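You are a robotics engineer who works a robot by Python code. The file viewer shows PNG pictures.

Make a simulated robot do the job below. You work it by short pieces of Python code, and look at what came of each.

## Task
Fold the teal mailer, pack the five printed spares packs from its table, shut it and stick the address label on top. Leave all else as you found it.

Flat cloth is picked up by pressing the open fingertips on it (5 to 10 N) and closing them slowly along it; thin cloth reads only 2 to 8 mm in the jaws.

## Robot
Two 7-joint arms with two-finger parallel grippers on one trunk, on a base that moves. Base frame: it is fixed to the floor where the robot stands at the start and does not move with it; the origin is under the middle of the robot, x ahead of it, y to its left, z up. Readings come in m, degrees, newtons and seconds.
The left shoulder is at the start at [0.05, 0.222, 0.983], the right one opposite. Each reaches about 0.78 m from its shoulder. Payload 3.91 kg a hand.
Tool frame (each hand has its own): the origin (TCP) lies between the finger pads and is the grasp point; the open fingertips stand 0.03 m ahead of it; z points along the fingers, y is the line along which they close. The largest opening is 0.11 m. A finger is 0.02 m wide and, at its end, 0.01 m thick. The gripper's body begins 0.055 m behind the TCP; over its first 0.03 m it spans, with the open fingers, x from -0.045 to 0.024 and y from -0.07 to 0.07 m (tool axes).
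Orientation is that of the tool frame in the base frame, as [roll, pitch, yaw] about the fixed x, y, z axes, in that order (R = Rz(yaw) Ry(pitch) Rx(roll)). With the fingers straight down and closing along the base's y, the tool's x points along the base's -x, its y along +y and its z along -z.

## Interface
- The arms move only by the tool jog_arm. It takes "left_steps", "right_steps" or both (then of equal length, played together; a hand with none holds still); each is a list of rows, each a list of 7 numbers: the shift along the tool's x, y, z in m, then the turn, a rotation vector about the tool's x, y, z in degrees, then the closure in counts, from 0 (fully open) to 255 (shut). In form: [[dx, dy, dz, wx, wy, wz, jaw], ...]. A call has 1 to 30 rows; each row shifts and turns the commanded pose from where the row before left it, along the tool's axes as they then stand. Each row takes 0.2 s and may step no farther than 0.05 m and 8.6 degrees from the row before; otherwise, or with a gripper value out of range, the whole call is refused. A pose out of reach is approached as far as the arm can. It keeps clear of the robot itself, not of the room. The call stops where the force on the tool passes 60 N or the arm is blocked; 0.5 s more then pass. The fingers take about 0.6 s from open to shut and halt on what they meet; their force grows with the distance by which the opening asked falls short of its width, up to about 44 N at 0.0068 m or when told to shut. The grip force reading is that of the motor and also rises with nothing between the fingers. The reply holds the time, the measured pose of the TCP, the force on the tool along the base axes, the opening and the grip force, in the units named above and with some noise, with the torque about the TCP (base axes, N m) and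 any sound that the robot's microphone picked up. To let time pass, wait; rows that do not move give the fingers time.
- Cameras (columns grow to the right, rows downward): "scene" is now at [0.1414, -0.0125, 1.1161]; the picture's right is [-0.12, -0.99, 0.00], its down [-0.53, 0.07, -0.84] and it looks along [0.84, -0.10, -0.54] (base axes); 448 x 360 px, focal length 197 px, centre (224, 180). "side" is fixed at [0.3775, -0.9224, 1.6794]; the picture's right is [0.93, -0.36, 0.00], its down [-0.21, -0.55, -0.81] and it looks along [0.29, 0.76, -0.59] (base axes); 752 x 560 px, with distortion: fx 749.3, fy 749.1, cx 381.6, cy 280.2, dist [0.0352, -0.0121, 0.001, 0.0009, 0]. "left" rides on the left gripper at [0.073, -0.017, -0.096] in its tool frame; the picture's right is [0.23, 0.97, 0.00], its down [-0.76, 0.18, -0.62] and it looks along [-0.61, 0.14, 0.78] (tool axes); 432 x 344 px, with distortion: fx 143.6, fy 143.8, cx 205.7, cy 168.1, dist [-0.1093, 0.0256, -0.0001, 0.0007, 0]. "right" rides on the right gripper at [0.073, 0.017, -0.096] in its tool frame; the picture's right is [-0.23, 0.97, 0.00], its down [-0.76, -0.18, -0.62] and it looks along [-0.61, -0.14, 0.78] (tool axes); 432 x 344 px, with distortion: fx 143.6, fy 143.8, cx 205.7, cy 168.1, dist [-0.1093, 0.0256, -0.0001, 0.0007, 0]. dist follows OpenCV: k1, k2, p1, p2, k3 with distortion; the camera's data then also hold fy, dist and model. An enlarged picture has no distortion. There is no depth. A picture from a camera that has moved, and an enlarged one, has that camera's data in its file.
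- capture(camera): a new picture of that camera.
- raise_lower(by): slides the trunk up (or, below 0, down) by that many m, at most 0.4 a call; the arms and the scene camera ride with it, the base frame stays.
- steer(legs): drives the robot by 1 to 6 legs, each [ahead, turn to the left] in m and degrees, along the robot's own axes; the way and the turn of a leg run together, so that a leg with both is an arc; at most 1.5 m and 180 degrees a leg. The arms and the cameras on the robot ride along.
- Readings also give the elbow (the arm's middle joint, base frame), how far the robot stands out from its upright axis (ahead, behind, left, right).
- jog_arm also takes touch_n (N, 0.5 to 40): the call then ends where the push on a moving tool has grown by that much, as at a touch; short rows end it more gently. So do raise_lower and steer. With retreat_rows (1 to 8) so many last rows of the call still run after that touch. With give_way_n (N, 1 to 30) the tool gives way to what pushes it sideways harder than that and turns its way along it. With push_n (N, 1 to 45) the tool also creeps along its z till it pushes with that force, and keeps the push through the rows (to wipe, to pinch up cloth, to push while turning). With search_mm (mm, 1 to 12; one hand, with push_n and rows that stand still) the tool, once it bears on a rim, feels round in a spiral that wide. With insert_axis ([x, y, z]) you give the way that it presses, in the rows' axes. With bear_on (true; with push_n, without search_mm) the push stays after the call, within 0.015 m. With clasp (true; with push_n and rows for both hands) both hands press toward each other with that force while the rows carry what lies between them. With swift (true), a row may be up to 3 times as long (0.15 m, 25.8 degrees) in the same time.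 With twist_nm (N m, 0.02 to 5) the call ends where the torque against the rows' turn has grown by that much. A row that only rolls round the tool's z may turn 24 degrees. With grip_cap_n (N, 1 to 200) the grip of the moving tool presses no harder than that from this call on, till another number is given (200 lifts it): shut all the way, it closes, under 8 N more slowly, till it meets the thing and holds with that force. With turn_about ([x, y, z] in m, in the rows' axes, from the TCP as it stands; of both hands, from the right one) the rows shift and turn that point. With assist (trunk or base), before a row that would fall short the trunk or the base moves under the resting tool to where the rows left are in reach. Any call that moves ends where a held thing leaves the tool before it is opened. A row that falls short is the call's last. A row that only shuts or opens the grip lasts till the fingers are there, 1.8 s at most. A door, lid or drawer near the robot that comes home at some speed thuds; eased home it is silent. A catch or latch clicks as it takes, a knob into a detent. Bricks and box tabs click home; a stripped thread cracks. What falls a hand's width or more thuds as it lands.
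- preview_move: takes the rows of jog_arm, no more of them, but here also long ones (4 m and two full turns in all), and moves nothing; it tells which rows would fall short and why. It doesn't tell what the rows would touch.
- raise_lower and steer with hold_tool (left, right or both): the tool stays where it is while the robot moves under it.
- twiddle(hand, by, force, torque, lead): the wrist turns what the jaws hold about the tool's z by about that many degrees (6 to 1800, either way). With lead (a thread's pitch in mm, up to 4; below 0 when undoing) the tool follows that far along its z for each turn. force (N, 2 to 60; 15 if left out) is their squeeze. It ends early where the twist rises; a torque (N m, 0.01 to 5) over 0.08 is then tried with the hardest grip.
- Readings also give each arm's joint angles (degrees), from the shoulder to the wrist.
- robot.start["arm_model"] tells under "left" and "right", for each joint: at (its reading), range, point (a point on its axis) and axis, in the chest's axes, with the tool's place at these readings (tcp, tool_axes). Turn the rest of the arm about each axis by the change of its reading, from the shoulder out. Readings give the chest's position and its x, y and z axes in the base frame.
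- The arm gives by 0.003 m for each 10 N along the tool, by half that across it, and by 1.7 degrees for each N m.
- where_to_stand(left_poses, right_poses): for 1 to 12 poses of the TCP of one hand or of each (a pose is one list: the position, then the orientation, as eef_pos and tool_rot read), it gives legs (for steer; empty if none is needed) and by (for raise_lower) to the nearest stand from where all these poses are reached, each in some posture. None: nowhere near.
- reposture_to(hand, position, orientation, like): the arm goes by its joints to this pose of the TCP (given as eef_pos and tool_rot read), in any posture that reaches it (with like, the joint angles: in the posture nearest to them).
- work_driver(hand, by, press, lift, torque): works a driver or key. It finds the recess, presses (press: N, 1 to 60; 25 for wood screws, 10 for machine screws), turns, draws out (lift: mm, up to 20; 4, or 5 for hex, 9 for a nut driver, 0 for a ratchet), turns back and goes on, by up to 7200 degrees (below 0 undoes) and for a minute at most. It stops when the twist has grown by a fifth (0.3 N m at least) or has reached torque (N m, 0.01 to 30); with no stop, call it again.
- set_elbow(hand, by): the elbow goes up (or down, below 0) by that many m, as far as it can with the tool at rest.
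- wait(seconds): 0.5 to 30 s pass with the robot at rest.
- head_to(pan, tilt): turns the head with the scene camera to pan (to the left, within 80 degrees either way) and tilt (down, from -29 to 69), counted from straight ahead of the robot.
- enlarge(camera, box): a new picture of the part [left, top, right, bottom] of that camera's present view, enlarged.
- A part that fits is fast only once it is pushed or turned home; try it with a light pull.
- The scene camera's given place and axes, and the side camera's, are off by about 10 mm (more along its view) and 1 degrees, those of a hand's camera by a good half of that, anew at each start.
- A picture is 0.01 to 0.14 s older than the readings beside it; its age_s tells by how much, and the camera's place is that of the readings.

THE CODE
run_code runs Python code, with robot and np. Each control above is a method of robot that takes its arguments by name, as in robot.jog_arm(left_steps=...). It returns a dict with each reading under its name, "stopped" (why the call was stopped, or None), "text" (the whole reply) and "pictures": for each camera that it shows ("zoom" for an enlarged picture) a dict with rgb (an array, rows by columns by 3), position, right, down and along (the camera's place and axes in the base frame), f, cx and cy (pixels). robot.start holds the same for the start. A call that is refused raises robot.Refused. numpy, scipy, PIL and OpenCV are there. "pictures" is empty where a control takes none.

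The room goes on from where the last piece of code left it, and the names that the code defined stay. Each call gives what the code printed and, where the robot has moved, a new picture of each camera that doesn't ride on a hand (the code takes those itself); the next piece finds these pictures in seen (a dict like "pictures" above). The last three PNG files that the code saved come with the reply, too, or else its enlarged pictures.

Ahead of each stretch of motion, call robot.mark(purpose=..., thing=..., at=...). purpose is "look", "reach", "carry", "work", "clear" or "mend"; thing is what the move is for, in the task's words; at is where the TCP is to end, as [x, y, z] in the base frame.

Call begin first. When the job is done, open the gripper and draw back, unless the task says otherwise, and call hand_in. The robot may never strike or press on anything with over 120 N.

Request:
begin()

```text
The code runs in /workdir/runs/start0.
time: 0.0
left_eef_pos: [0.4459, 0.0788, 1.1058]
left_tool_rot: [179.9, -0.1, -179.9]
left_ft_force: [0.1, -0.3, 0.5]
left_torque: [0.0, 0.0, -0.02]
left_finger_gap: 0.11
left_gripper_force: 0.1
left_joint angles: [128.2, 14.0, -89.9, 60.6, -60.2, 115.2, -126.5]
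left_elbow: [0.2794, 0.2744, 1.1682]
right_eef_pos: [0.3436, -0.2123, 1.0617]
right_tool_rot: [179.9, -0.1, 179.9]
right_ft_force: [0.8, 0.7, 0.0]
right_torque: [0.01, 0.01, -0.03]
right_finger_gap: 0.1098
right_gripper_force: 0.0
right_joint angles: [129.6, 48.7, -86.2, 102.5, -54.5, 115.2, -117.1]
right_elbow: [0.2149, -0.434, 1.1185]
trunk travel left (down, up): [-0.225, 0.257]
robot x, y, heading: [0.0006, 0.0021, -0.1]
stands out: [0.495, 0.293, 0.337, 0.496]
chest position: [0.0006, 0.0001, 0.9828]
chest axes: [[1.0, 0.0, 0.0], [0.0, 1.0, 0.0], [0.0, 0.0, 1.0]]
head pan, tilt: [-7.0, 32.5]
at 0 s; pictures: scene, side
```

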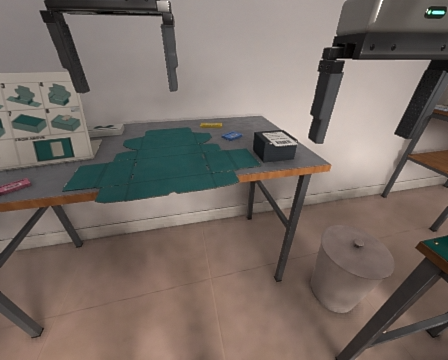

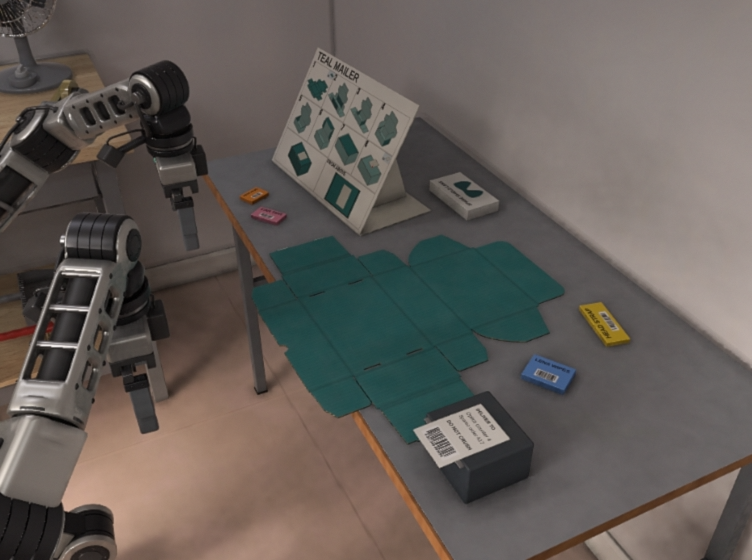

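```python
from PIL import Image
import cv2, json
def save(p,name,s=1):
    im=Image.fromarray(p['rgb'] if isinstance(p,dict) else p)
    if s!=1: im=im.resize((int(im.width*s),int(im.height*s)),Image.LANCZOS)
    im.save(name)
print(robot.start.keys())
for k,v in robot.start['pictures'].items():
    print(k,{a:b for a,b in v.items() if a!='rgb'})
print(robot.start['arm_model'])
r=robot.enlarge(camera='side',box=[265,40,435,240]); save(r['pictures']['zoom'],'a.png')
print(r['text']); print(r['pictures']['zoom']['rgb'].shape)
r=robot.enlarge(camera='side',box=[240,220,580,470]); save(r['pictures']['zoom'],'b.png')
r=robot.enlarge(camera='scene',box=[0,65,110,175]); save(r['pictures']['zoom'],'c.png')
```

```text
dict_keys(['stopped', 'text', 'time', 'left_eef_pos', 'left_tool_rot', 'left_ft_force', 'left_torque', 'left_finger_gap', 'left_gripper_force', 'left_joint angles', 'left_elbow', 'right_eef_pos', 'right_tool_rot', 'right_ft_force', 'right_torque', 'right_finger_gap', 'right_gripper_force', 'right_joint angles', 'right_elbow', 'trunk travel left (down, up)', 'robot x, y, heading', 'stands out', 'chest position', 'chest axes', 'head pan, tilt', 'pictures', 'arm_model'])
scene {'position': array([ 0.1414, -0.0125,  1.1161]), 'right': array([-0.1225, -0.9925,  0.    ]), 'down': array([-0.5329,  0.0658, -0.8436]), 'along': array([ 0.8373, -0.1034, -0.5369]), 'f': 197.2, 'cx': 224.0, 'cy': 180.0, 'age_s': 0.119}
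right {'position': array([ 0.2702, -0.1963,  1.157 ]), 'right': array([0.2283, 0.9735, 0.001 ]), 'down': array([ 0.7614, -0.1791,  0.623 ]), 'along': array([ 0.6067, -0.1416, -0.7822]), 'f': 143.6, 'cx': 205.7, 'cy': 168.1, 'fy': 143.8, 'dist': array([-1.093e-01,  2.560e-02, -1.000e-04,  7.000e-04,  0.000e+00]), 'model': 'radial', 'age_s': 0.113}
left {'position': array([0.3731, 0.0607, 1.2019]), 'right': array([-2.282e-01,  9.736e-01, -4.000e-04]), 'down': array([0.7614, 0.1788, 0.6231]), 'along': array([ 0.6067,  0.1419, -0.7821]), 'f': 143.6, 'cx': 205.7, 'cy': 168.1, 'fy': 143.8, 'dist': array([-1.093e-01,  2.560e-02, -1.000e-04,  7.000e-04,  0.000e+00]), 'model': 'radial', 'age_s': 0.111}
side {'position': array([ 0.3775, -0.9224,  1.6794]), 'right': array([ 0.9337, -0.3581,  0.    ]), 'down': array([-0.2097, -0.5468, -0.8106]), 'along': array([ 0.2903,  0.7568, -0.5856]), 'f': 749.3, 'cx': 381.6, 'cy': 280.2, 'fy': 749.1, 'dist': array([ 0.0352, -0.0121,  0.001 ,  0.0009,  0.    ]), 'model': 'radial', 'age_s': 0.121}
{'left': {'at': [128.2, 13.99, -89.93, 60.64, -60.24, 115.16, -126.51], 'range': [[-66.0, 170.0], [-23.0, 147.0], [-147.0, 147.0], [2.0, 144.0], [-164.0, 164.0], [-115.0, 115.0], [-172.0, 172.0]], 'point': [[0.05, 0.1578, 0.0], [0.05, 0.2222, 0.0], [0.1181, 0.2438, 0.0536], [0.2807, 0.2748, 0.1816], [0.3418, 0.2215, 0.2298], [0.4473, 0.0791, 0.3131], [0.4473, 0.079, 0.2581]], 'axis': [[0.0, -1.0, 0.0], [-0.6184, 0.0, 0.7858], [-0.7625, -0.2417, -0.6001], [0.6187, -0.0013, -0.7856], [-0.5387, 0.7272, -0.4254], [0.8036, 0.5952, -0.0001], [-0.0001, 0.0002, 1.0]], 'slides': [False, False, False, False, False, False, False], 'tcp': [0.4473, 0.079, 0.1231], 'tool_axes': [[-1.0, -0.0003, -0.0001], [-0.0003, 1.0, -0.0002], [0.0001, -0.0002, -1.0]]}, 'right': {'at':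 [129.62, 48.74, -86.19, 102.5, -54.52, 115.16, -117.14], 'range': [[-66.0, 170.0], [-23.0, 147.0], [-147.0, 147.0], [2.0, 144.0], [-164.0, 164.0], [-115.0, 115.0], [-172.0, 172.0]], 'point': [[0.05, -0.1578, 0.0], [0.05, -0.2222, 0.0], [0.0954, -0.2893, 0.0376], [0.2119, -0.4328, 0.1358], [0.2622, -0.3704, 0.1855], [0.343, -0.2127, 0.2689], [0.343, -0.2127, 0.2139]], 'axis': [[0.0, -1.0, 0.0], [0.6377, 0.0, -0.7703], [0.508, -0.7517, 0.4206], [-0.6748, -0.0438, 0.7367], [0.4127, 0.8052, 0.4259], [-0.8899, 0.4562, -0.0001], [0.0004, 0.0007, -1.0]], 'slides': [False, False, False, False, False, False, False], 'tcp': [0.3431, -0.2126, 0.0789], 'tool_axes': [[-1.0, 0.0, -0.0004], [0.0, 1.0, 0.0007], [0.0004, 0.0007, -1.0]]}}
2.81 times; it has an f, cx and cy of its own
(561, 752, 3)
at 0 s; pictures: a.png, b.png, c.png
```

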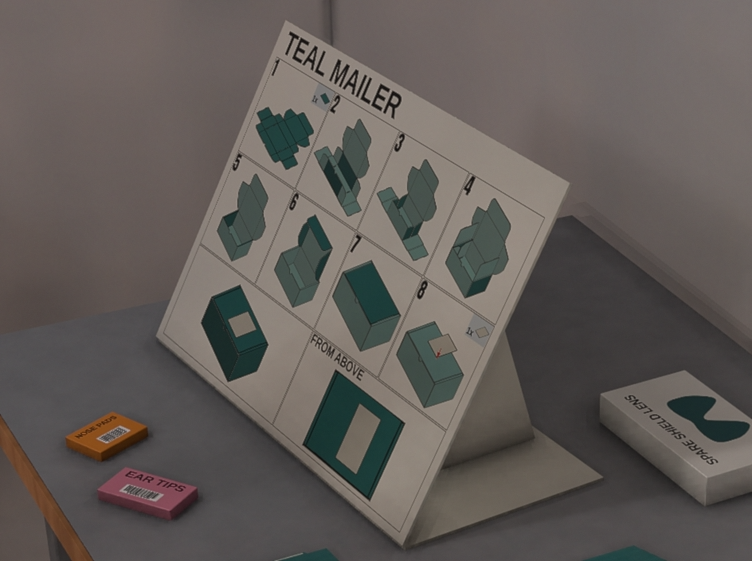

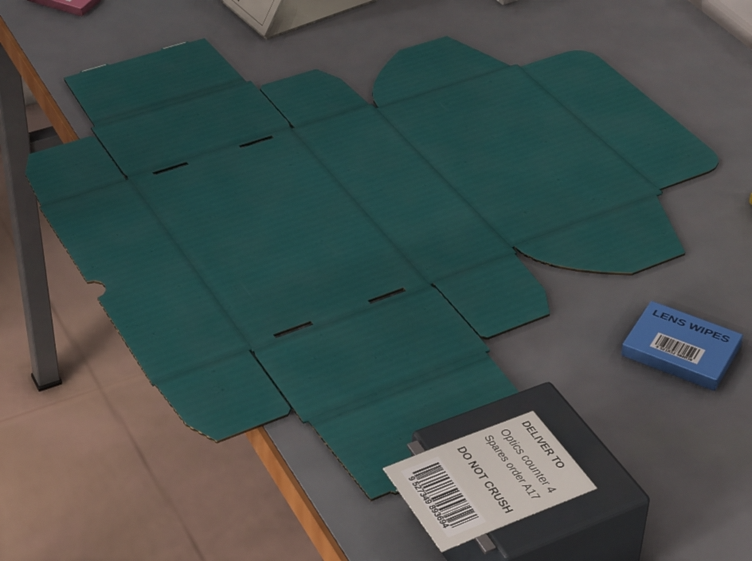

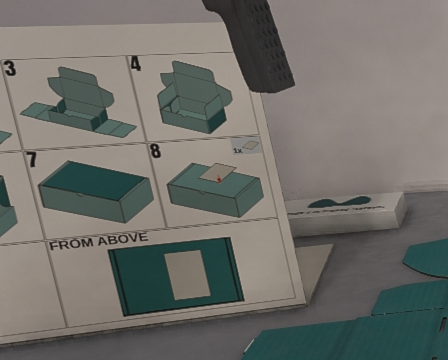

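```python
r=robot.enlarge(camera='side',box=[295,55,395,130]); save(r['pictures']['zoom'],'a.png',1.4)
r=robot.enlarge(camera='side',box=[280,90,400,180]); save(r['pictures']['zoom'],'b.png',1.4)
r=robot.capture(camera='left'); print(r['text']);L=r['pictures']['left']
r=robot.capture(camera='right'); R_=r['pictures']['right']
save(np.concatenate([L['rgb'],R_['rgb']],1),'c.png',1.8)
```

```text
taken
at 0 s; pictures: a.png, b.png, c.png
```

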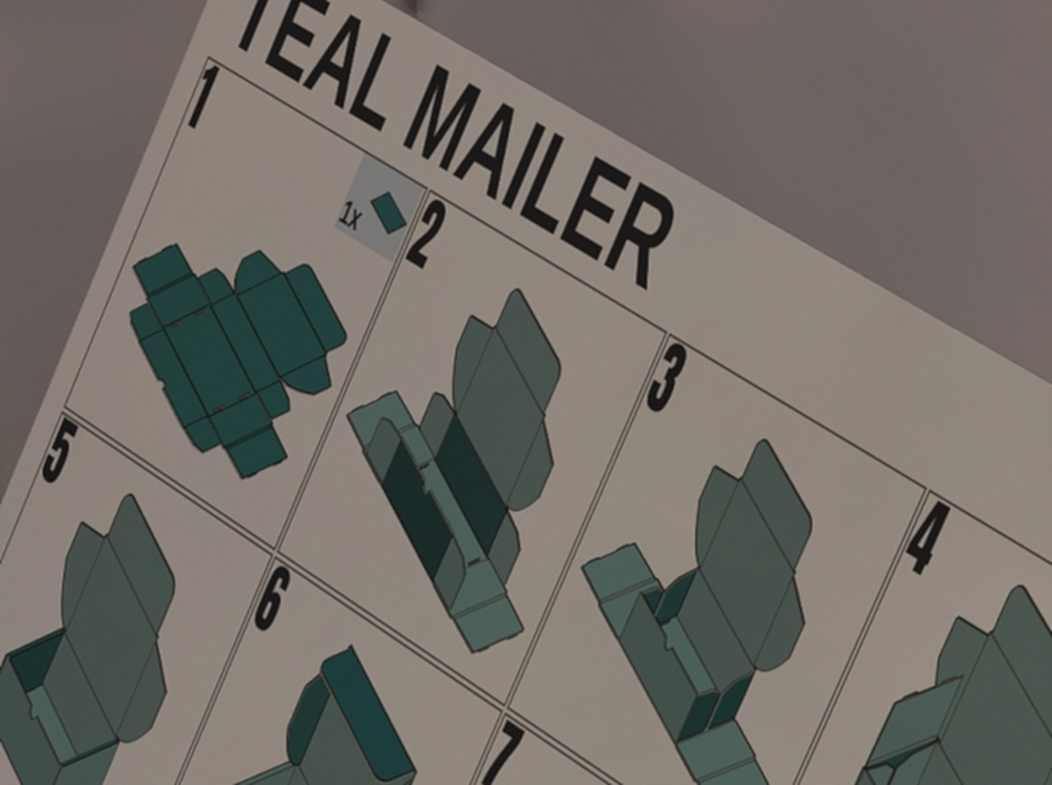

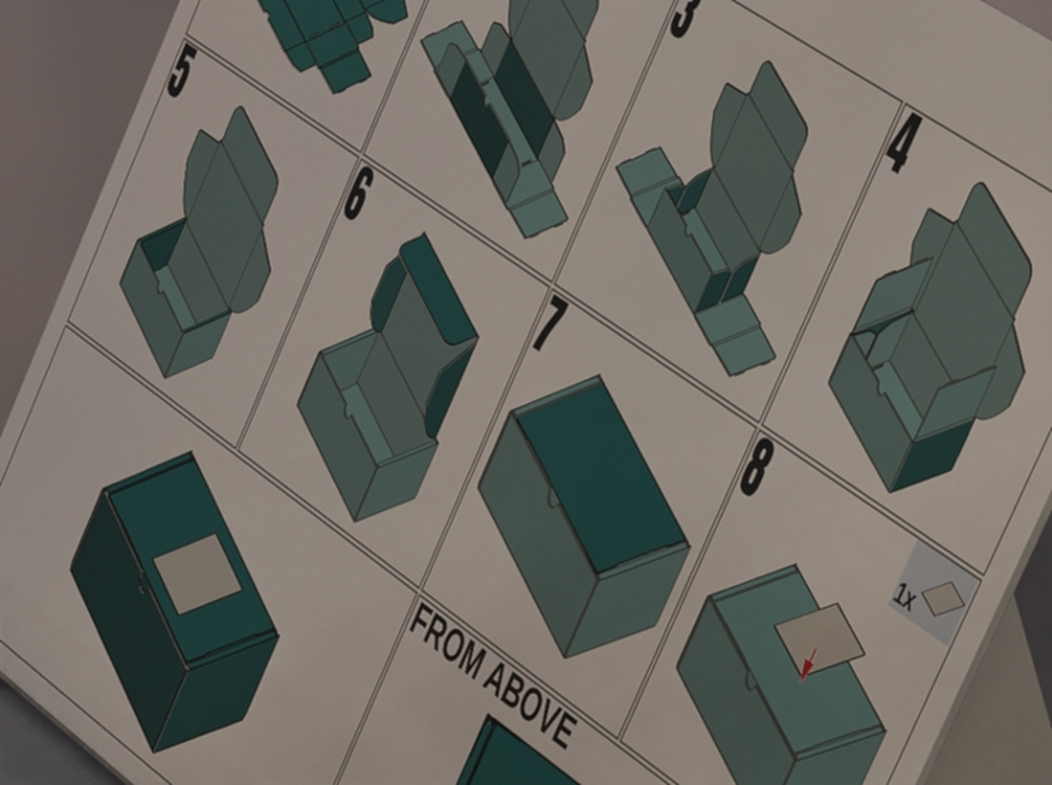

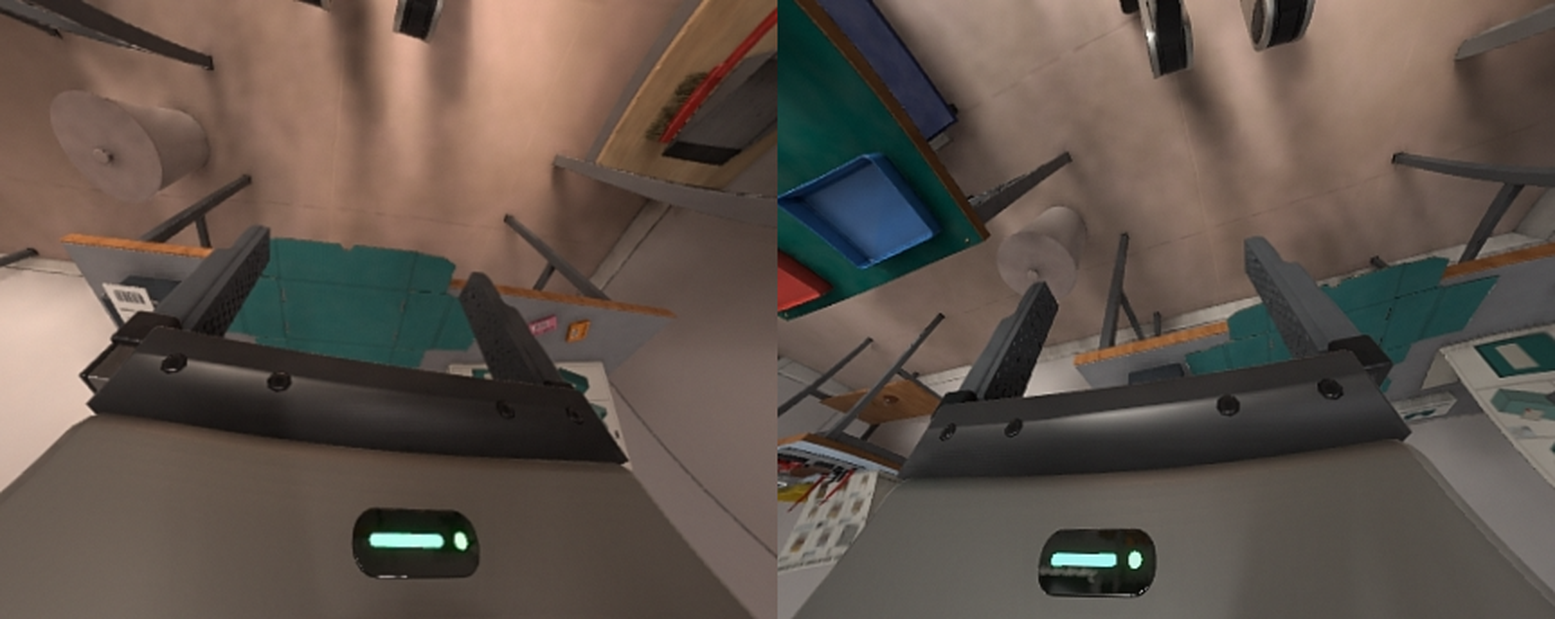

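```python
from scipy.spatial.transform import Rotation as Rot
from scipy.optimize import least_squares
np.set_printoptions(precision=4,suppress=True,linewidth=160)
def K_(c): return np.array([[c['f'],0,c['cx']],[0,c.get('fy',c['f']),c['cy']],[0,0,1.]])
def Rc_(c): return np.array([c['right'],c['down'],c['along']]).T
def ray(c,uv):
    d=np.array(c.get('dist',np.zeros(5)),float)
    p=cv2.undistortPointsIter(np.array(uv,float).reshape(-1,1,2),K_(c),d,None,None,(3,100,1e-10)).reshape(-1,2)
    v=np.c_[p,np.ones(len(p))]@Rc_(c).T
    v/=np.linalg.norm(v,axis=1)[:,None]
    return v[0] if np.ndim(uv)==1 else v
def proj(c,P):
    P=np.array(P,float); q=(P.reshape(-1,3)-c['position'])@Rc_(c)
    d=np.array(c.get('dist',np.zeros(5)),float)
    uv=cv2.projectPoints(q,np.zeros(3),np.zeros(3),K_(c),d)[0].reshape(-1,2)
    return uv[0] if P.ndim==1 else uv
def onz(c,uv,z):
    v=ray(c,uv); t=(z-c['position'][2])/v[...,2]
    return c['position']+v*np.asarray(t)[...,None]
def tri(*obs):
    A=np.zeros((3,3));b=np.zeros(3)
    for c,uv in obs:
        v=ray(c,uv);M=np.eye(3)-np.outer(v,v);A+=M;b+=M@c['position']
    P=np.linalg.solve(A,b)
    return P,[round(float(np.linalg.norm(np.cross(P-c['position'],ray(c,uv)))),4) for c,uv in obs]
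def zoom(cam,box,name=None,s=1):
    p=robot.enlarge(camera=cam,box=[int(b) for b in box])['pictures']['zoom']
    if name: save(p,name,s)
    return p
Z1=zoom('side',[240,220,580,470])
Z2=zoom('scene',[55,105,275,215],'a.png',2.5)
Z3=zoom('left',[100,110,290,220],'b.png',2.5)
for z in (Z1,Z2,Z3): print({a:b for a,b in z.items() if a!='rgb'},z['rgb'].shape)
S0=robot.start['pictures']
```

```text
{'position': array([ 0.3775, -0.9224,  1.6794]), 'right': array([ 0.9337, -0.3581,  0.    ]), 'down': array([-0.2097, -0.5468, -0.8106]), 'along': array([ 0.2903,  0.7568, -0.5856]), 'f': 1661.0, 'cx': 313.5, 'cy': 137.2, 'age_s': 0.121} (561, 752, 3)
{'position': array([ 0.1414, -0.0125,  1.1161]), 'right': array([-0.1225, -0.9925,  0.    ]), 'down': array([-0.5329,  0.0658, -0.8436]), 'along': array([ 0.8373, -0.1034, -0.5369]), 'f': 401.6, 'cx': 344.1, 'cy': 220.7, 'age_s': 0.119} (360, 448, 3)
{'position': array([0.3731, 0.0607, 1.2019]), 'right': array([-0.2282,  0.9736, -0.0004]), 'down': array([0.7614, 0.1788, 0.6231]), 'along': array([ 0.6067,  0.1419, -0.7821]), 'f': 305.3, 'cx': 242.8, 'cy': 178.6, 'age_s': 0.111} (343, 432, 3)
at 0 s; pictures: a.png, b.png
```

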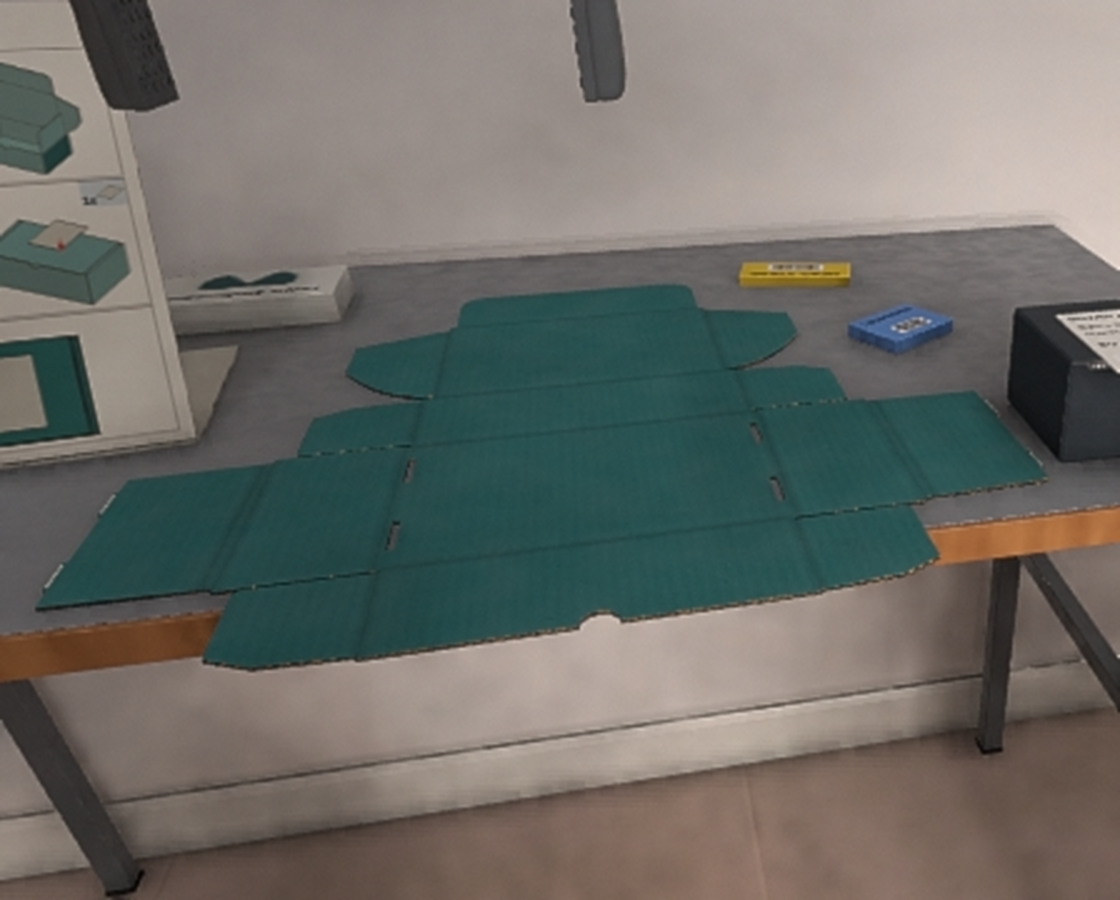

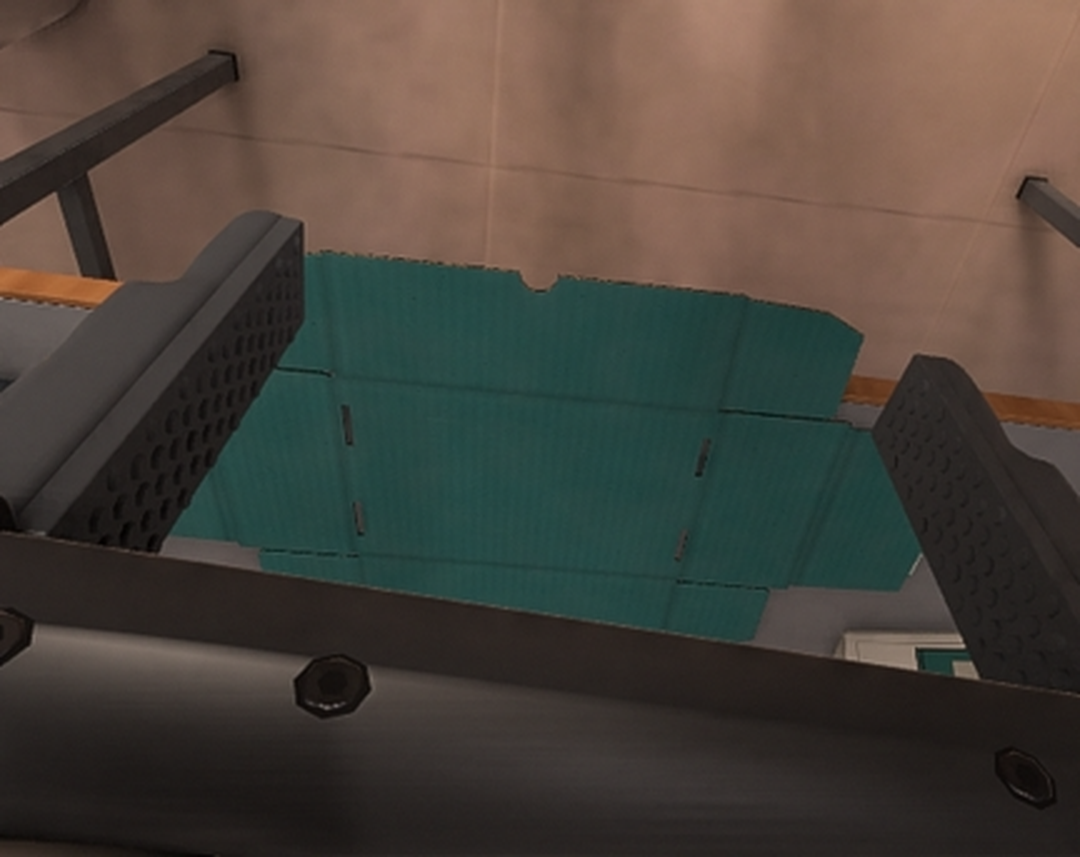

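```python
pts={ # side Z1, scene Z2/2.5, left Z3/2.5
'slotLF':((170,168),(393,536),(702,458)),
'slotLB':((256,141.5),(409,471),(681,547)),
'slotRF':((293,329.5),(777,489),(347,425)),
'slotRB':((386,295),(756,433),(359,519)),
'notch':((104,288),(600,614),(540,291)),
'earLFc':((27,154),(203,660),(863,334)),
'wallLF':((65,78),(37,608),None),
'wallLB':((205,39),(129,480),(899,590)),
'wallRF':((371,499),(1048,480),None),
'earRBc':((551,314),(829,368),None),
}
for k,(a,b,c) in pts.items():
    o=[(Z1,a),(Z2,np.array(b)/2.5-0.3)]
    P2,e2=tri(*o)
    if c: o.append((Z3,np.array(c)/2.5-0.3))
    P,e=tri(*o); print(k,P2,e2,P,e)
```

```text
slotLF [0.6742 0.1998 0.8097] [0.0023, 0.0023] [0.6725 0.1971 0.8107] [0.0035, 0.002, 0.0025]
slotLB [0.7575 0.211  0.8094] [0.0019, 0.0019] [0.756  0.208  0.8106] [0.003, 0.0022, 0.0027]
slotRF [ 0.7036 -0.0279  0.808 ] [0.0004, 0.0004] [ 0.7002 -0.0315  0.8102] [0.0028, 0.0035, 0.0045]
slotRB [ 0.786  -0.0174  0.8086] [0.0006, 0.0006] [ 0.7826 -0.0212  0.8107] [0.0027, 0.0035, 0.0045]
notch [0.58   0.071  0.8082] [0.0007, 0.0007] [0.5785 0.0698 0.8088] [0.0018, 0.0006, 0.0018]
earLFc [0.5619 0.2595 0.8126] [0.003, 0.003] [0.5604 0.2579 0.8132] [0.0039, 0.0023, 0.0018]
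wallLF [0.6233 0.3682 0.8096] [0.0034, 0.0034] [0.6233 0.3682 0.8096] [0.0034, 0.0034]
wallLB [0.7675 0.388  0.8094] [0.0024, 0.0024] [0.7661 0.386  0.8094] [0.0037, 0.0013, 0.0024]
wallRF [ 0.6961 -0.204   0.8054] [0.0013, 0.0013] [ 0.6961 -0.204   0.8054] [0.0013, 0.0013]
earRBc [ 0.8995 -0.0807  0.8071] [0.0009, 0.0009] [ 0.8995 -0.0807  0.8071] [0.0009, 0.0009]
at 0 s; pictures: none, as the robot has not moved
```

```python
def ortho(cams,z,xr,yr,res=0.001,O=(0,0),ang=0):
    # image up = +u, left = +v ; u,v frame with origin O and heading ang
    us=np.arange(xr[1],xr[0],-res); vs=np.arange(yr[1],yr[0],-res)
    U,V=np.meshgrid(us,vs,indexing='ij'); a=np.radians(ang)
    X=O[0]+U*np.cos(a)-V*np.sin(a); Y=O[1]+U*np.sin(a)+V*np.cos(a)
    P=np.stack([X,Y,np.full_like(X,z)],-1).reshape(-1,3)
    out=np.zeros(U.shape+(3,),np.uint8)
    for c in cams:
        q=(P-c['position'])@Rc_(c); x=q[:,0]/q[:,2]; y=q[:,1]/q[:,2]
        d=np.array(c.get('dist',np.zeros(5))); r2=x*x+y*y; k=1+d[0]*r2+d[1]*r2*r2+d[4]*r2**3
        xd=x*k+2*d[2]*x*y+d[3]*(r2+2*x*x); yd=y*k+d[2]*(r2+2*y*y)+2*d[3]*x*y
        mu=(xd*c['f']+c['cx']).reshape(U.shape).astype(np.float32); mv=(yd*c.get('fy',c['f'])+c['cy']).reshape(U.shape).astype(np.float32)
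        h,w=c['rgb'].shape[:2]; m=(mu>1)&(mu<w-2)&(mv>1)&(mv<h-2)&(q[:,2].reshape(U.shape)>0)
        im=cv2.remap(c['rgb'],mu,mv,cv2.INTER_CUBIC); out[m]=im[m]
    return out
def grid(im,xr,yr,res,step=0.05,gain=1.0):
    im=np.clip(im.astype(float)*gain,0,255).astype(np.uint8).copy(); ov=im.copy()
    for u in np.arange(np.ceil(xr[0]/step)*step,xr[1],step):
        r=int(round((xr[1]-u)/res)); cv2.line(ov,(0,r),(im.shape[1],r),(255,255,0),1)
    for v in np.arange(np.ceil(yr[0]/step)*step,yr[1],step):
        r=int(round((yr[1]-v)/res)); cv2.line(ov,(r,0),(r,im.shape[0]),(255,255,0),1)
    im=cv2.addWeighted(ov,0.25,im,0.75,0)
    for u in np.arange(np.ceil(xr[0]/step)*step,xr[1],step):
        cv2.putText(im,'%.2f'%u,(0,int(round((xr[1]-u)/res))-2),0,0.4,(255,255,0),1)
    for v in np.arange(np.ceil(yr[0]/step)*step,yr[1],step):
        cv2.putText(im,'%.2f'%v,(int(round((yr[1]-v)/res))+2,12),0,0.4,(255,255,0),1)
    return im
side0=robot.capture(camera='side')['pictures']['side']
tiles=[zoom('side',[x,y,x+190,y+140]) for x in (200,330,460) for y in (130,230,330,420)]
xr=(0.5,1.35);yr=(-0.45,0.85)
save(grid(ortho([side0]+tiles,0.81,xr,yr,0.001),xr,yr,0.001,0.1,1.5),'a.png')
c=np.mean([onz(Z1,pts[k][0],0.81) for k in ('slotLF','slotLB','slotRF','slotRB')],0)
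dv=onz(Z1,pts['slotLF'][0],.81)+onz(Z1,pts['slotLB'][0],.81)-onz(Z1,pts['slotRF'][0],.81)-onz(Z1,pts['slotRB'][0],.81)
ang=np.degrees(np.arctan2(-dv[0],dv[1])); print(c,ang)
xr=(-0.2,0.42);yr=(-0.36,0.36)
save(grid(ortho([side0]+tiles,0.81,xr,yr,0.0005,c,ang),xr,yr,0.0005,0.05,1.7),'b.png')
```

```text
[0.7306 0.0923 0.81  ] 6.788887034842178
at 0 s; pictures: a.png, b.png
```

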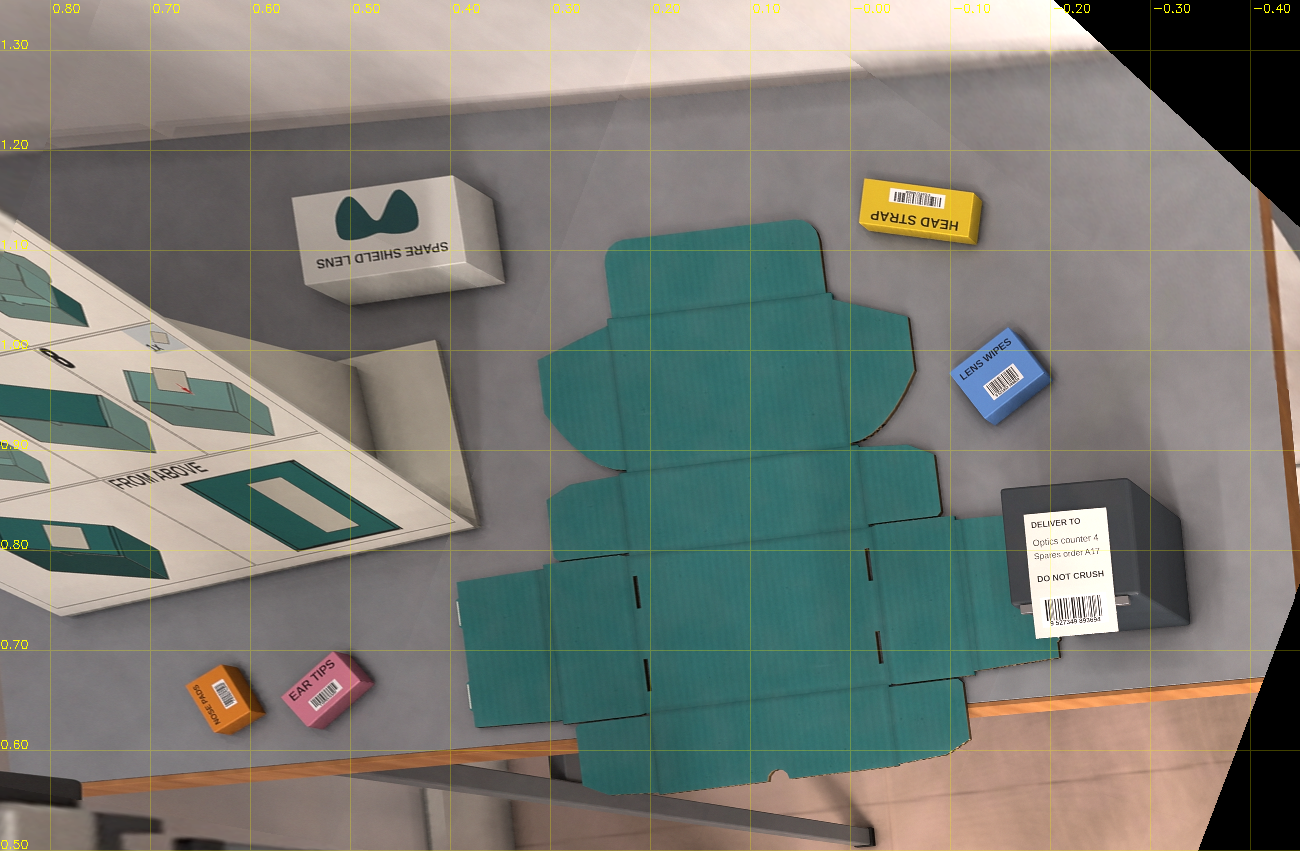

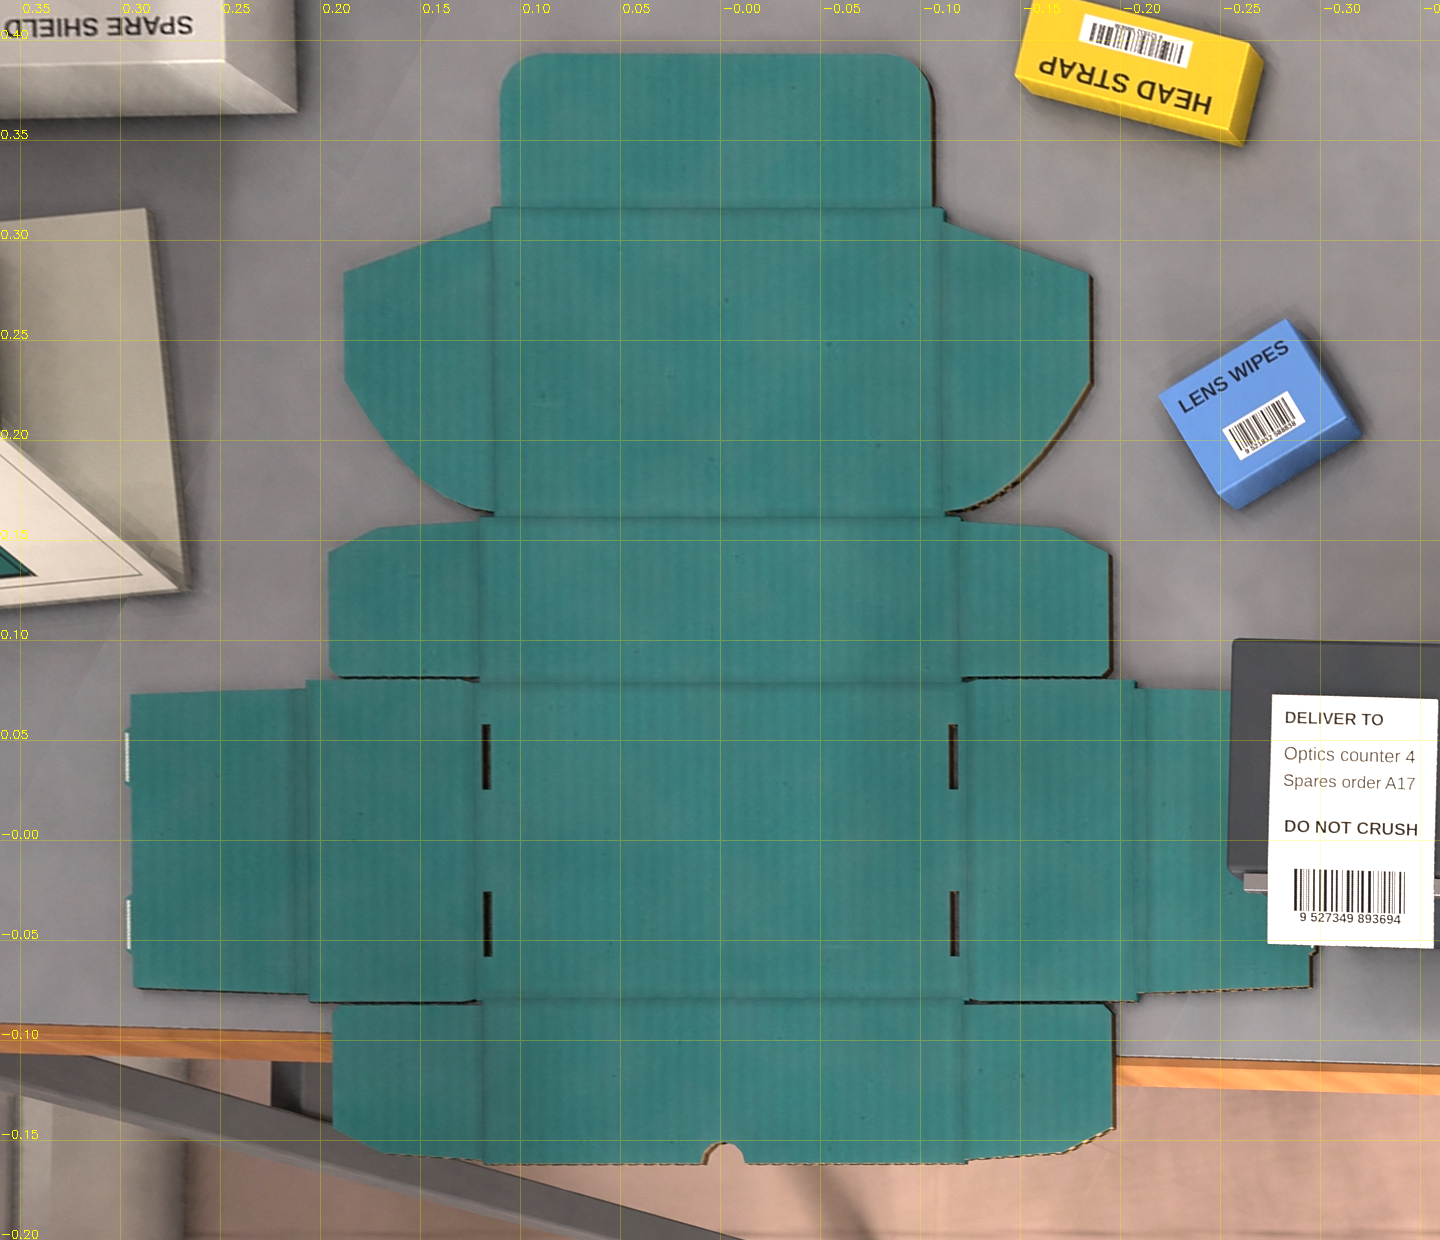

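```python
a=zoom('right',[150,0,330,80]); b=zoom('side',[0,0,260,560]); c_=zoom('left',[130,0,290,70])
save(a,'a.png',2); save(b,'b.png',1.5)
print(onz(R_,(1168/1.8-432,75/1.8),0.05),onz(R_,(1280/1.8-432,45/1.8),0.05),onz(L,(415/1.8,38/1.8),0.05))
for P in ([0.73,0.09,0.85],[0.9,0.09,0.85],[1.0,0.09,0.85],[1.13,-0.07,0.85]):
    try:
        r=robot.where_to_stand(right_poses=[P+[180,0,187]]); print(P,r['text'])
    except Exception as e: print(P,e)
r=robot.where_to_stand(left_poses=[[1.1,0.45,0.85,180,0,187]]); print(r['text'])
```

```text
[ 0.1894 -0.1071  0.05  ] [0.1865 0.2645 0.05  ] [0.1403 0.1575 0.05  ]
[0.73, 0.09, 0.85] legs: [[0.0, 45.0], [0.3182, 0.0], [0.0, -45.0]]
by: 0.0
[0.9, 0.09, 0.85] legs: [[0.0, 21.8], [0.4039, 0.0], [0.0, -6.8]]
by: 0.0
[1.0, 0.09, 0.85] legs: [[0.0, 31.0], [0.4373, 0.0], [0.0, -1.0]]
by: 0.0
[1.13, -0.07, 0.85] legs: [[0.45, 0.0], [0.0, 60.0]]
by: -0.1
legs: [[0.0, 33.7], [0.5408, 0.0], [0.0, -93.7]]
by: -0.1
at 0 s; pictures: scene, side, a.png, b.png
```

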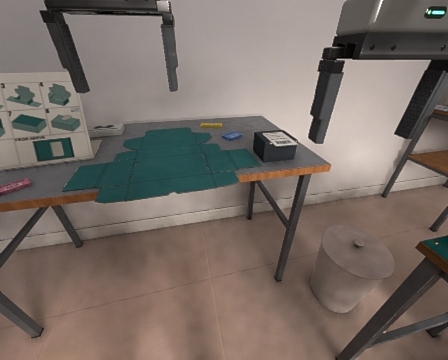

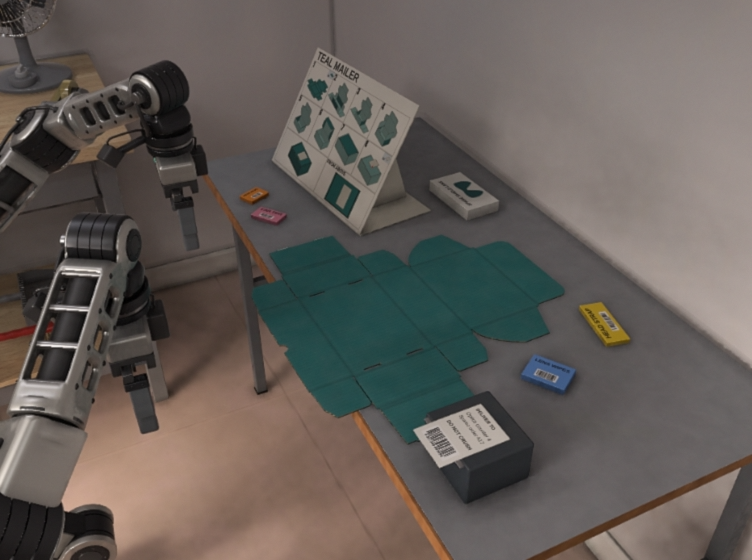

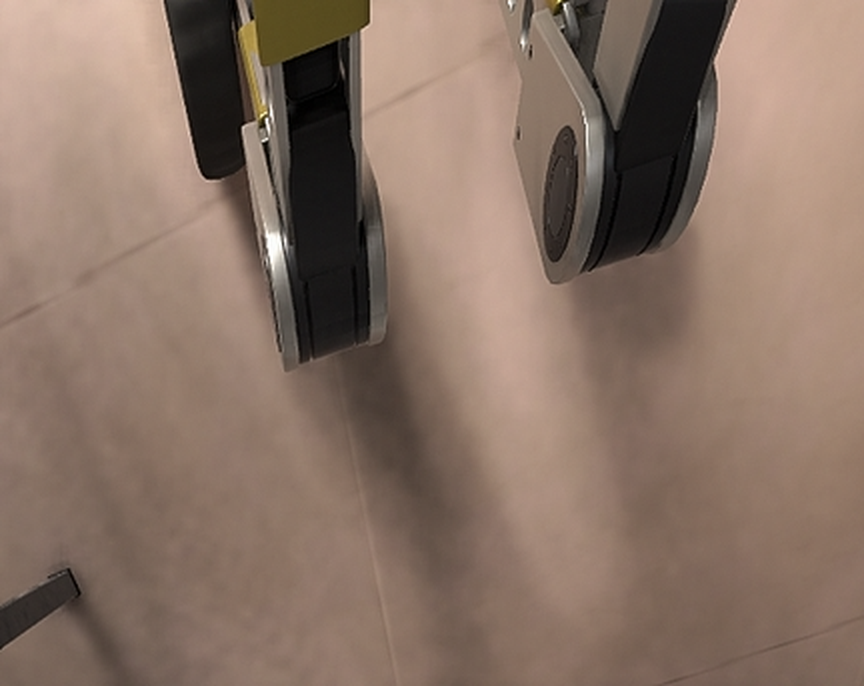

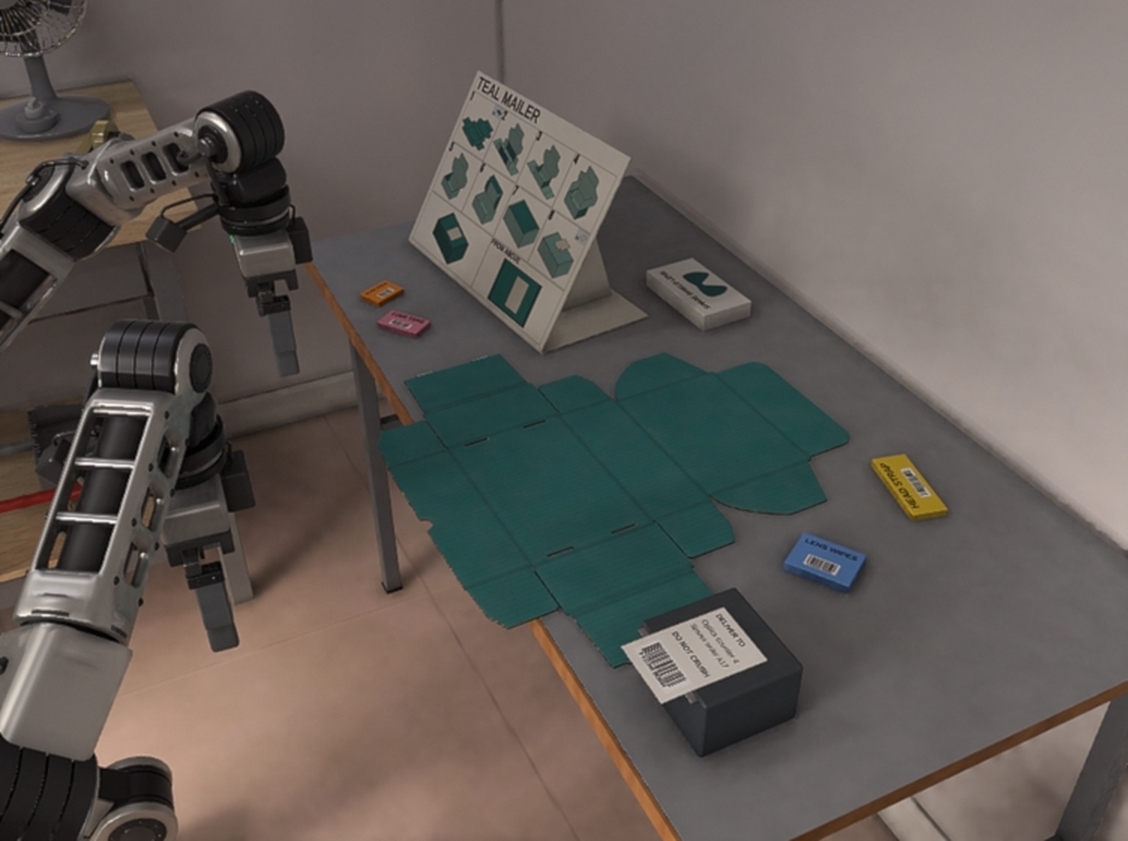

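```python
AM=robot.start['arm_model']
ST=dict(robot.start)
def upd(r):
    for k,v in r.items():
        if k not in('pictures',): ST[k]=v
    return r
def chest():
    return np.array(ST['chest position'],float),np.array(ST['chest axes'],float).T
def fk(h,q,ch=None):
    m=AM[h]; Rm=np.eye(3); t=np.zeros(3); pts=[];axs=[]
    for i in range(7):
        a=np.array(m['axis'][i]);a=a/np.linalg.norm(a);p=np.array(m['point'][i])
        pts.append(Rm@p+t);axs.append(Rm@a)
        Ri=Rot.from_rotvec(a*np.radians(q[i]-m['at'][i])).as_matrix()
        t=Rm@(p-Ri@p)+t; Rm=Rm@Ri
    P=Rm@np.array(m['tcp'])+t; T=Rm@np.array(m['tool_axes']).T
    cp,cR=ch if ch is not None else chest()
    return cR@P+cp,cR@T,np.array(pts)@cR.T+cp,np.array(axs)@cR.T
def ik(h,P,T,q0,ch=None,it=60,pref=None):
    q=np.array(q0,float); lo,hi=np.array(AM[h]['range']).T
    for _ in range(it):
        p,t,pts,axs=fk(h,q,ch)
        e=np.r_[P-p,0.2*Rot.from_matrix(T@t.T).as_rotvec()]
        J=np.r_[np.cross(axs,p-pts).T,0.2*axs.T]
        mid=(lo+hi)/2; x=(q-mid)/((hi-lo)/2)
        g=-0.25*x**5
        if pref is not None: g=g+0.1*np.radians(pref-q)
        w=np.ones(7)
        for _2 in range(3):
            Jw=J*w; Ji=Jw.T@np.linalg.inv(Jw@Jw.T+1e-5*np.eye(6))
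            dq=Ji@e+(np.eye(7)-Ji@Jw)@(g*w)*(1 if _<it-6 else 0)
            dq=np.degrees(dq); dq*=min(1,15/max(1e-9,abs(dq).max()))
            bad=((q+dq>hi)|(q+dq<lo))&(w>0)
            if not bad.any(): break
            w[bad]=0
        q=np.clip(q+dq,lo,hi)
    p,t,pts,axs=fk(h,q,ch)
    return q,np.linalg.norm(P-p),np.degrees(np.linalg.norm(Rot.from_matrix(T@t.T).as_rotvec())),pts
def Rz(a): return Rot.from_euler('z',a,degrees=True).as_matrix()
def Ry(a): return Rot.from_euler('y',a,degrees=True).as_matrix()
def Rx(a): return Rot.from_euler('x',a,degrees=True).as_matrix()
BO=np.array([0.7306,0.0923,0.808]); BA=6.8   # box frame: origin (table top under base centre), heading
def W(p): return BO+np.array(p,float)@Rz(BA).T
def B(P): return (np.array(P,float)-BO)@Rz(BA)
DOWN=np.diag([-1.,1,-1])
def ori(pitch=90,yaw=0,roll=0):
    # fingers point along heading yaw (box frame), pitched down by pitch; roll about the tool's z (0: camera on the under/near side)
    return Rz(yaw)@Ry(pitch-90)@DOWN@Rz(roll)
def pose(h):
    return np.array(ST[h+'_eef_pos'],float),Rot.from_euler('xyz',ST[h+'_tool_rot'],degrees=True).as_matrix()
print(fk('left',ST['left_joint angles'])[0],fk('right',ST['right_joint angles'])[0])
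r=robot.preview_move(right_steps=[[0,0,0.1,0,0,0,0],[0,0,0,0,-50,0,0]]); print(r)
for dz in (0.1,0.2):
  ch=(np.r_[W([-0.44,0,0])[:2],0.983+dz],Rz(BA))
  print('dz',dz)
  for h,tip,o in [('left',[0.05,0.05,0],(90,0,0)),('left',[0.05,0.05,0],(65,-60,0)),('right',[-0.145,-0.03,-0.02],(30,30,0)),('right',[-0.145,-0.03,-0.02],(30,30,90)),('right',[-0.145,-0.03,-0.02],(30,30,-90)),('right',[-0.145,-0.03,-0.02],(30,30,180)),('right',[-0.04,-0.03,0.04],(30,30,0)),('right',[-0.11,-0.17,0.0],(0,0,90)),('right',[-0.11,-0.17,0.0],(0,0,-90)),('right',[0.1,-0.17,0.05],(45,90,0)),('right',[0.2,-0.17,0.05],(45,60,0))]:
    T=Rz(BA)@ori(*o); P=W(tip)-0.03*T[:,2]
    q,e,ea,p_=ik(h,P,T,ST[h+'_joint angles'],ch)
    print(h,tip,o,q.round(0),round(e,3),round(ea,1),'elb',B(p_[3]).round(2))
```

```text
[0.4478 0.0792 1.1061] [ 0.3436 -0.2124  1.0616]
{'stopped': None, 'text': 'right hand would fall short: row 2 (row 2: joint 4 at its end (1 is at the shoulder); short by 0.001 m and 12.0 degrees; the last pose is in reach with the trunk moved by -0.1 m; with assist the robot looks for a place from which the rows are in reach)', 'right hand would fall short': 'row 2 (row 2: joint 4 at its end (1 is at the shoulder); short by 0.001 m and 12.0 degrees; the last pose is in reach with the trunk moved by -0.1 m; with assist the robot looks for a place from which the rows are in reach)', 'pictures': {}}
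dz 0.1
left [0.05, 0.05, 0] (90, 0, 0) [  89.   17.  -99.   80.  -89.   80. -118.] 0.0 0.0 elb [-0.1   0.29  0.27]
left [0.05, 0.05, 0] (65, -60, 0) [  97.   34. -113.   99.  -92.   46. -172.] 0.019 3.1 elb [-0.14  0.38  0.3 ]
right [-0.145, -0.03, -0.02] (30, 30, 0) [ 103.  -17. -146.  143. -156.   98.  -25.] 0.007 13.5 elb [-0.11 -0.12  0.32]
right [-0.145, -0.03, -0.02] (30, 30, 90) [ -50.  -12.  -19.  142. -161.   44. -137.] 0.006 3.5 elb [-0.6  -0.15  0.07]
right [-0.145, -0.03, -0.02] (30, 30, -90) [  99.  -15. -142.  142. -159.  101. -121.] 0.026 9.9 elb [-0.11 -0.14  0.3 ]
right [-0.145, -0.03, -0.02] (30, 30, 180) [ -50.   -9.  -17.  142. -154.   42.  -49.] 0.011 6.0 elb [-0.6  -0.17  0.07]
right [-0.04, -0.03, 0.04] (30, 30, 0) [ -10.   30.  -12.  139. -149.   74. -165.] 0.124 20.8 elb [-0.42 -0.37  0.02]
right [-0.11, -0.17, 0.0] (0, 0, 90) [   9.   52.  -87.  129.  -79.  -85. -168.] 0.0 0.0 elb [-0.36 -0.45  0.08]
right [-0.11, -0.17, 0.0] (0, 0, -90) [  97.    6. -146.  141. -159.  112. -114.] 0.061 27.0 elb [-0.09 -0.24  0.3 ]
right [0.1, -0.17, 0.05] (45, 90, 0) [  -2.   40.   13.   99.  -97.   97. -162.] 0.248 101.6 elb [-0.38 -0.42  0.05]
right [0.2, -0.17, 0.05] (45, 60, 0) [ 113.   38. -143.   87.  -91.    5. -172.] 0.02 22.4 elb [-0.16 -0.4   0.36]
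dz 0.2
left [0.05, 0.05, 0] (90, 0, 0) [  77.   15. -100.   72.  -99.   74. -120.] 0.0 0.0 elb [-0.11  0.28  0.3 ]
left [0.05, 0.05, 0] (65, -60, 0) [  90.   26. -124.   91.  -95.   31. -172.] 0.0 0.0 elb [-0.12  0.34  0.36]
right [-0.145, -0.03, -0.02] (30, 30, 0) [  85.  -15. -145.  126. -157.   96.  -37.] 0.043 18.8 elb [-0.11 -0.13  0.34]
right [-0.145, -0.03, -0.02] (30, 30, 90) [ -45.   -7.  -17.  124. -158.   28. -136.] 0.0 0.0 elb [-0.59 -0.18  0.15]
right [-0.145, -0.03, -0.02] (30, 30, -90) [  83.  -10. -144.  126. -161.   96. -132.] 0.041 18.7 elb [-0.1  -0.16  0.32]
right [-0.145, -0.03, -0.02] (30, 30, 180) [ -47.  -13.  -13.  124. -151.   31.  -58.] 0.0 0.0 elb [-0.59 -0.15  0.16]
right [-0.04, -0.03, 0.04] (30, 30, 0) [   1.   31.  -38.  124. -164.   46. -162.] 0.014 9.8 elb [-0.37 -0.37  0.11]
right [-0.11, -0.17, 0.0] (0, 0, 90) [ -34.   22.  -31.  106. -118.  -44. -144.] 0.0 0.0 elb [-0.53 -0.33  0.13]
right [-0.11, -0.17, 0.0] (0, 0, -90) [  74.    7. -141.  117. -162.  114. -119.] 0.062 34.1 elb [-0.11 -0.25  0.28]
right [0.1, -0.17, 0.05] (45, 90, 0) [  87.   32. -140.   54. -164.  -58. -125.] 0.014 12.6 elb [-0.13 -0.37  0.35]
right [0.2, -0.17, 0.05] (45, 60, 0) [  88.   30. -137.   57. -156.  -30. -112.] 0.008 9.9 elb [-0.13 -0.36  0.35]
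at 0 s; pictures: scene, side
```

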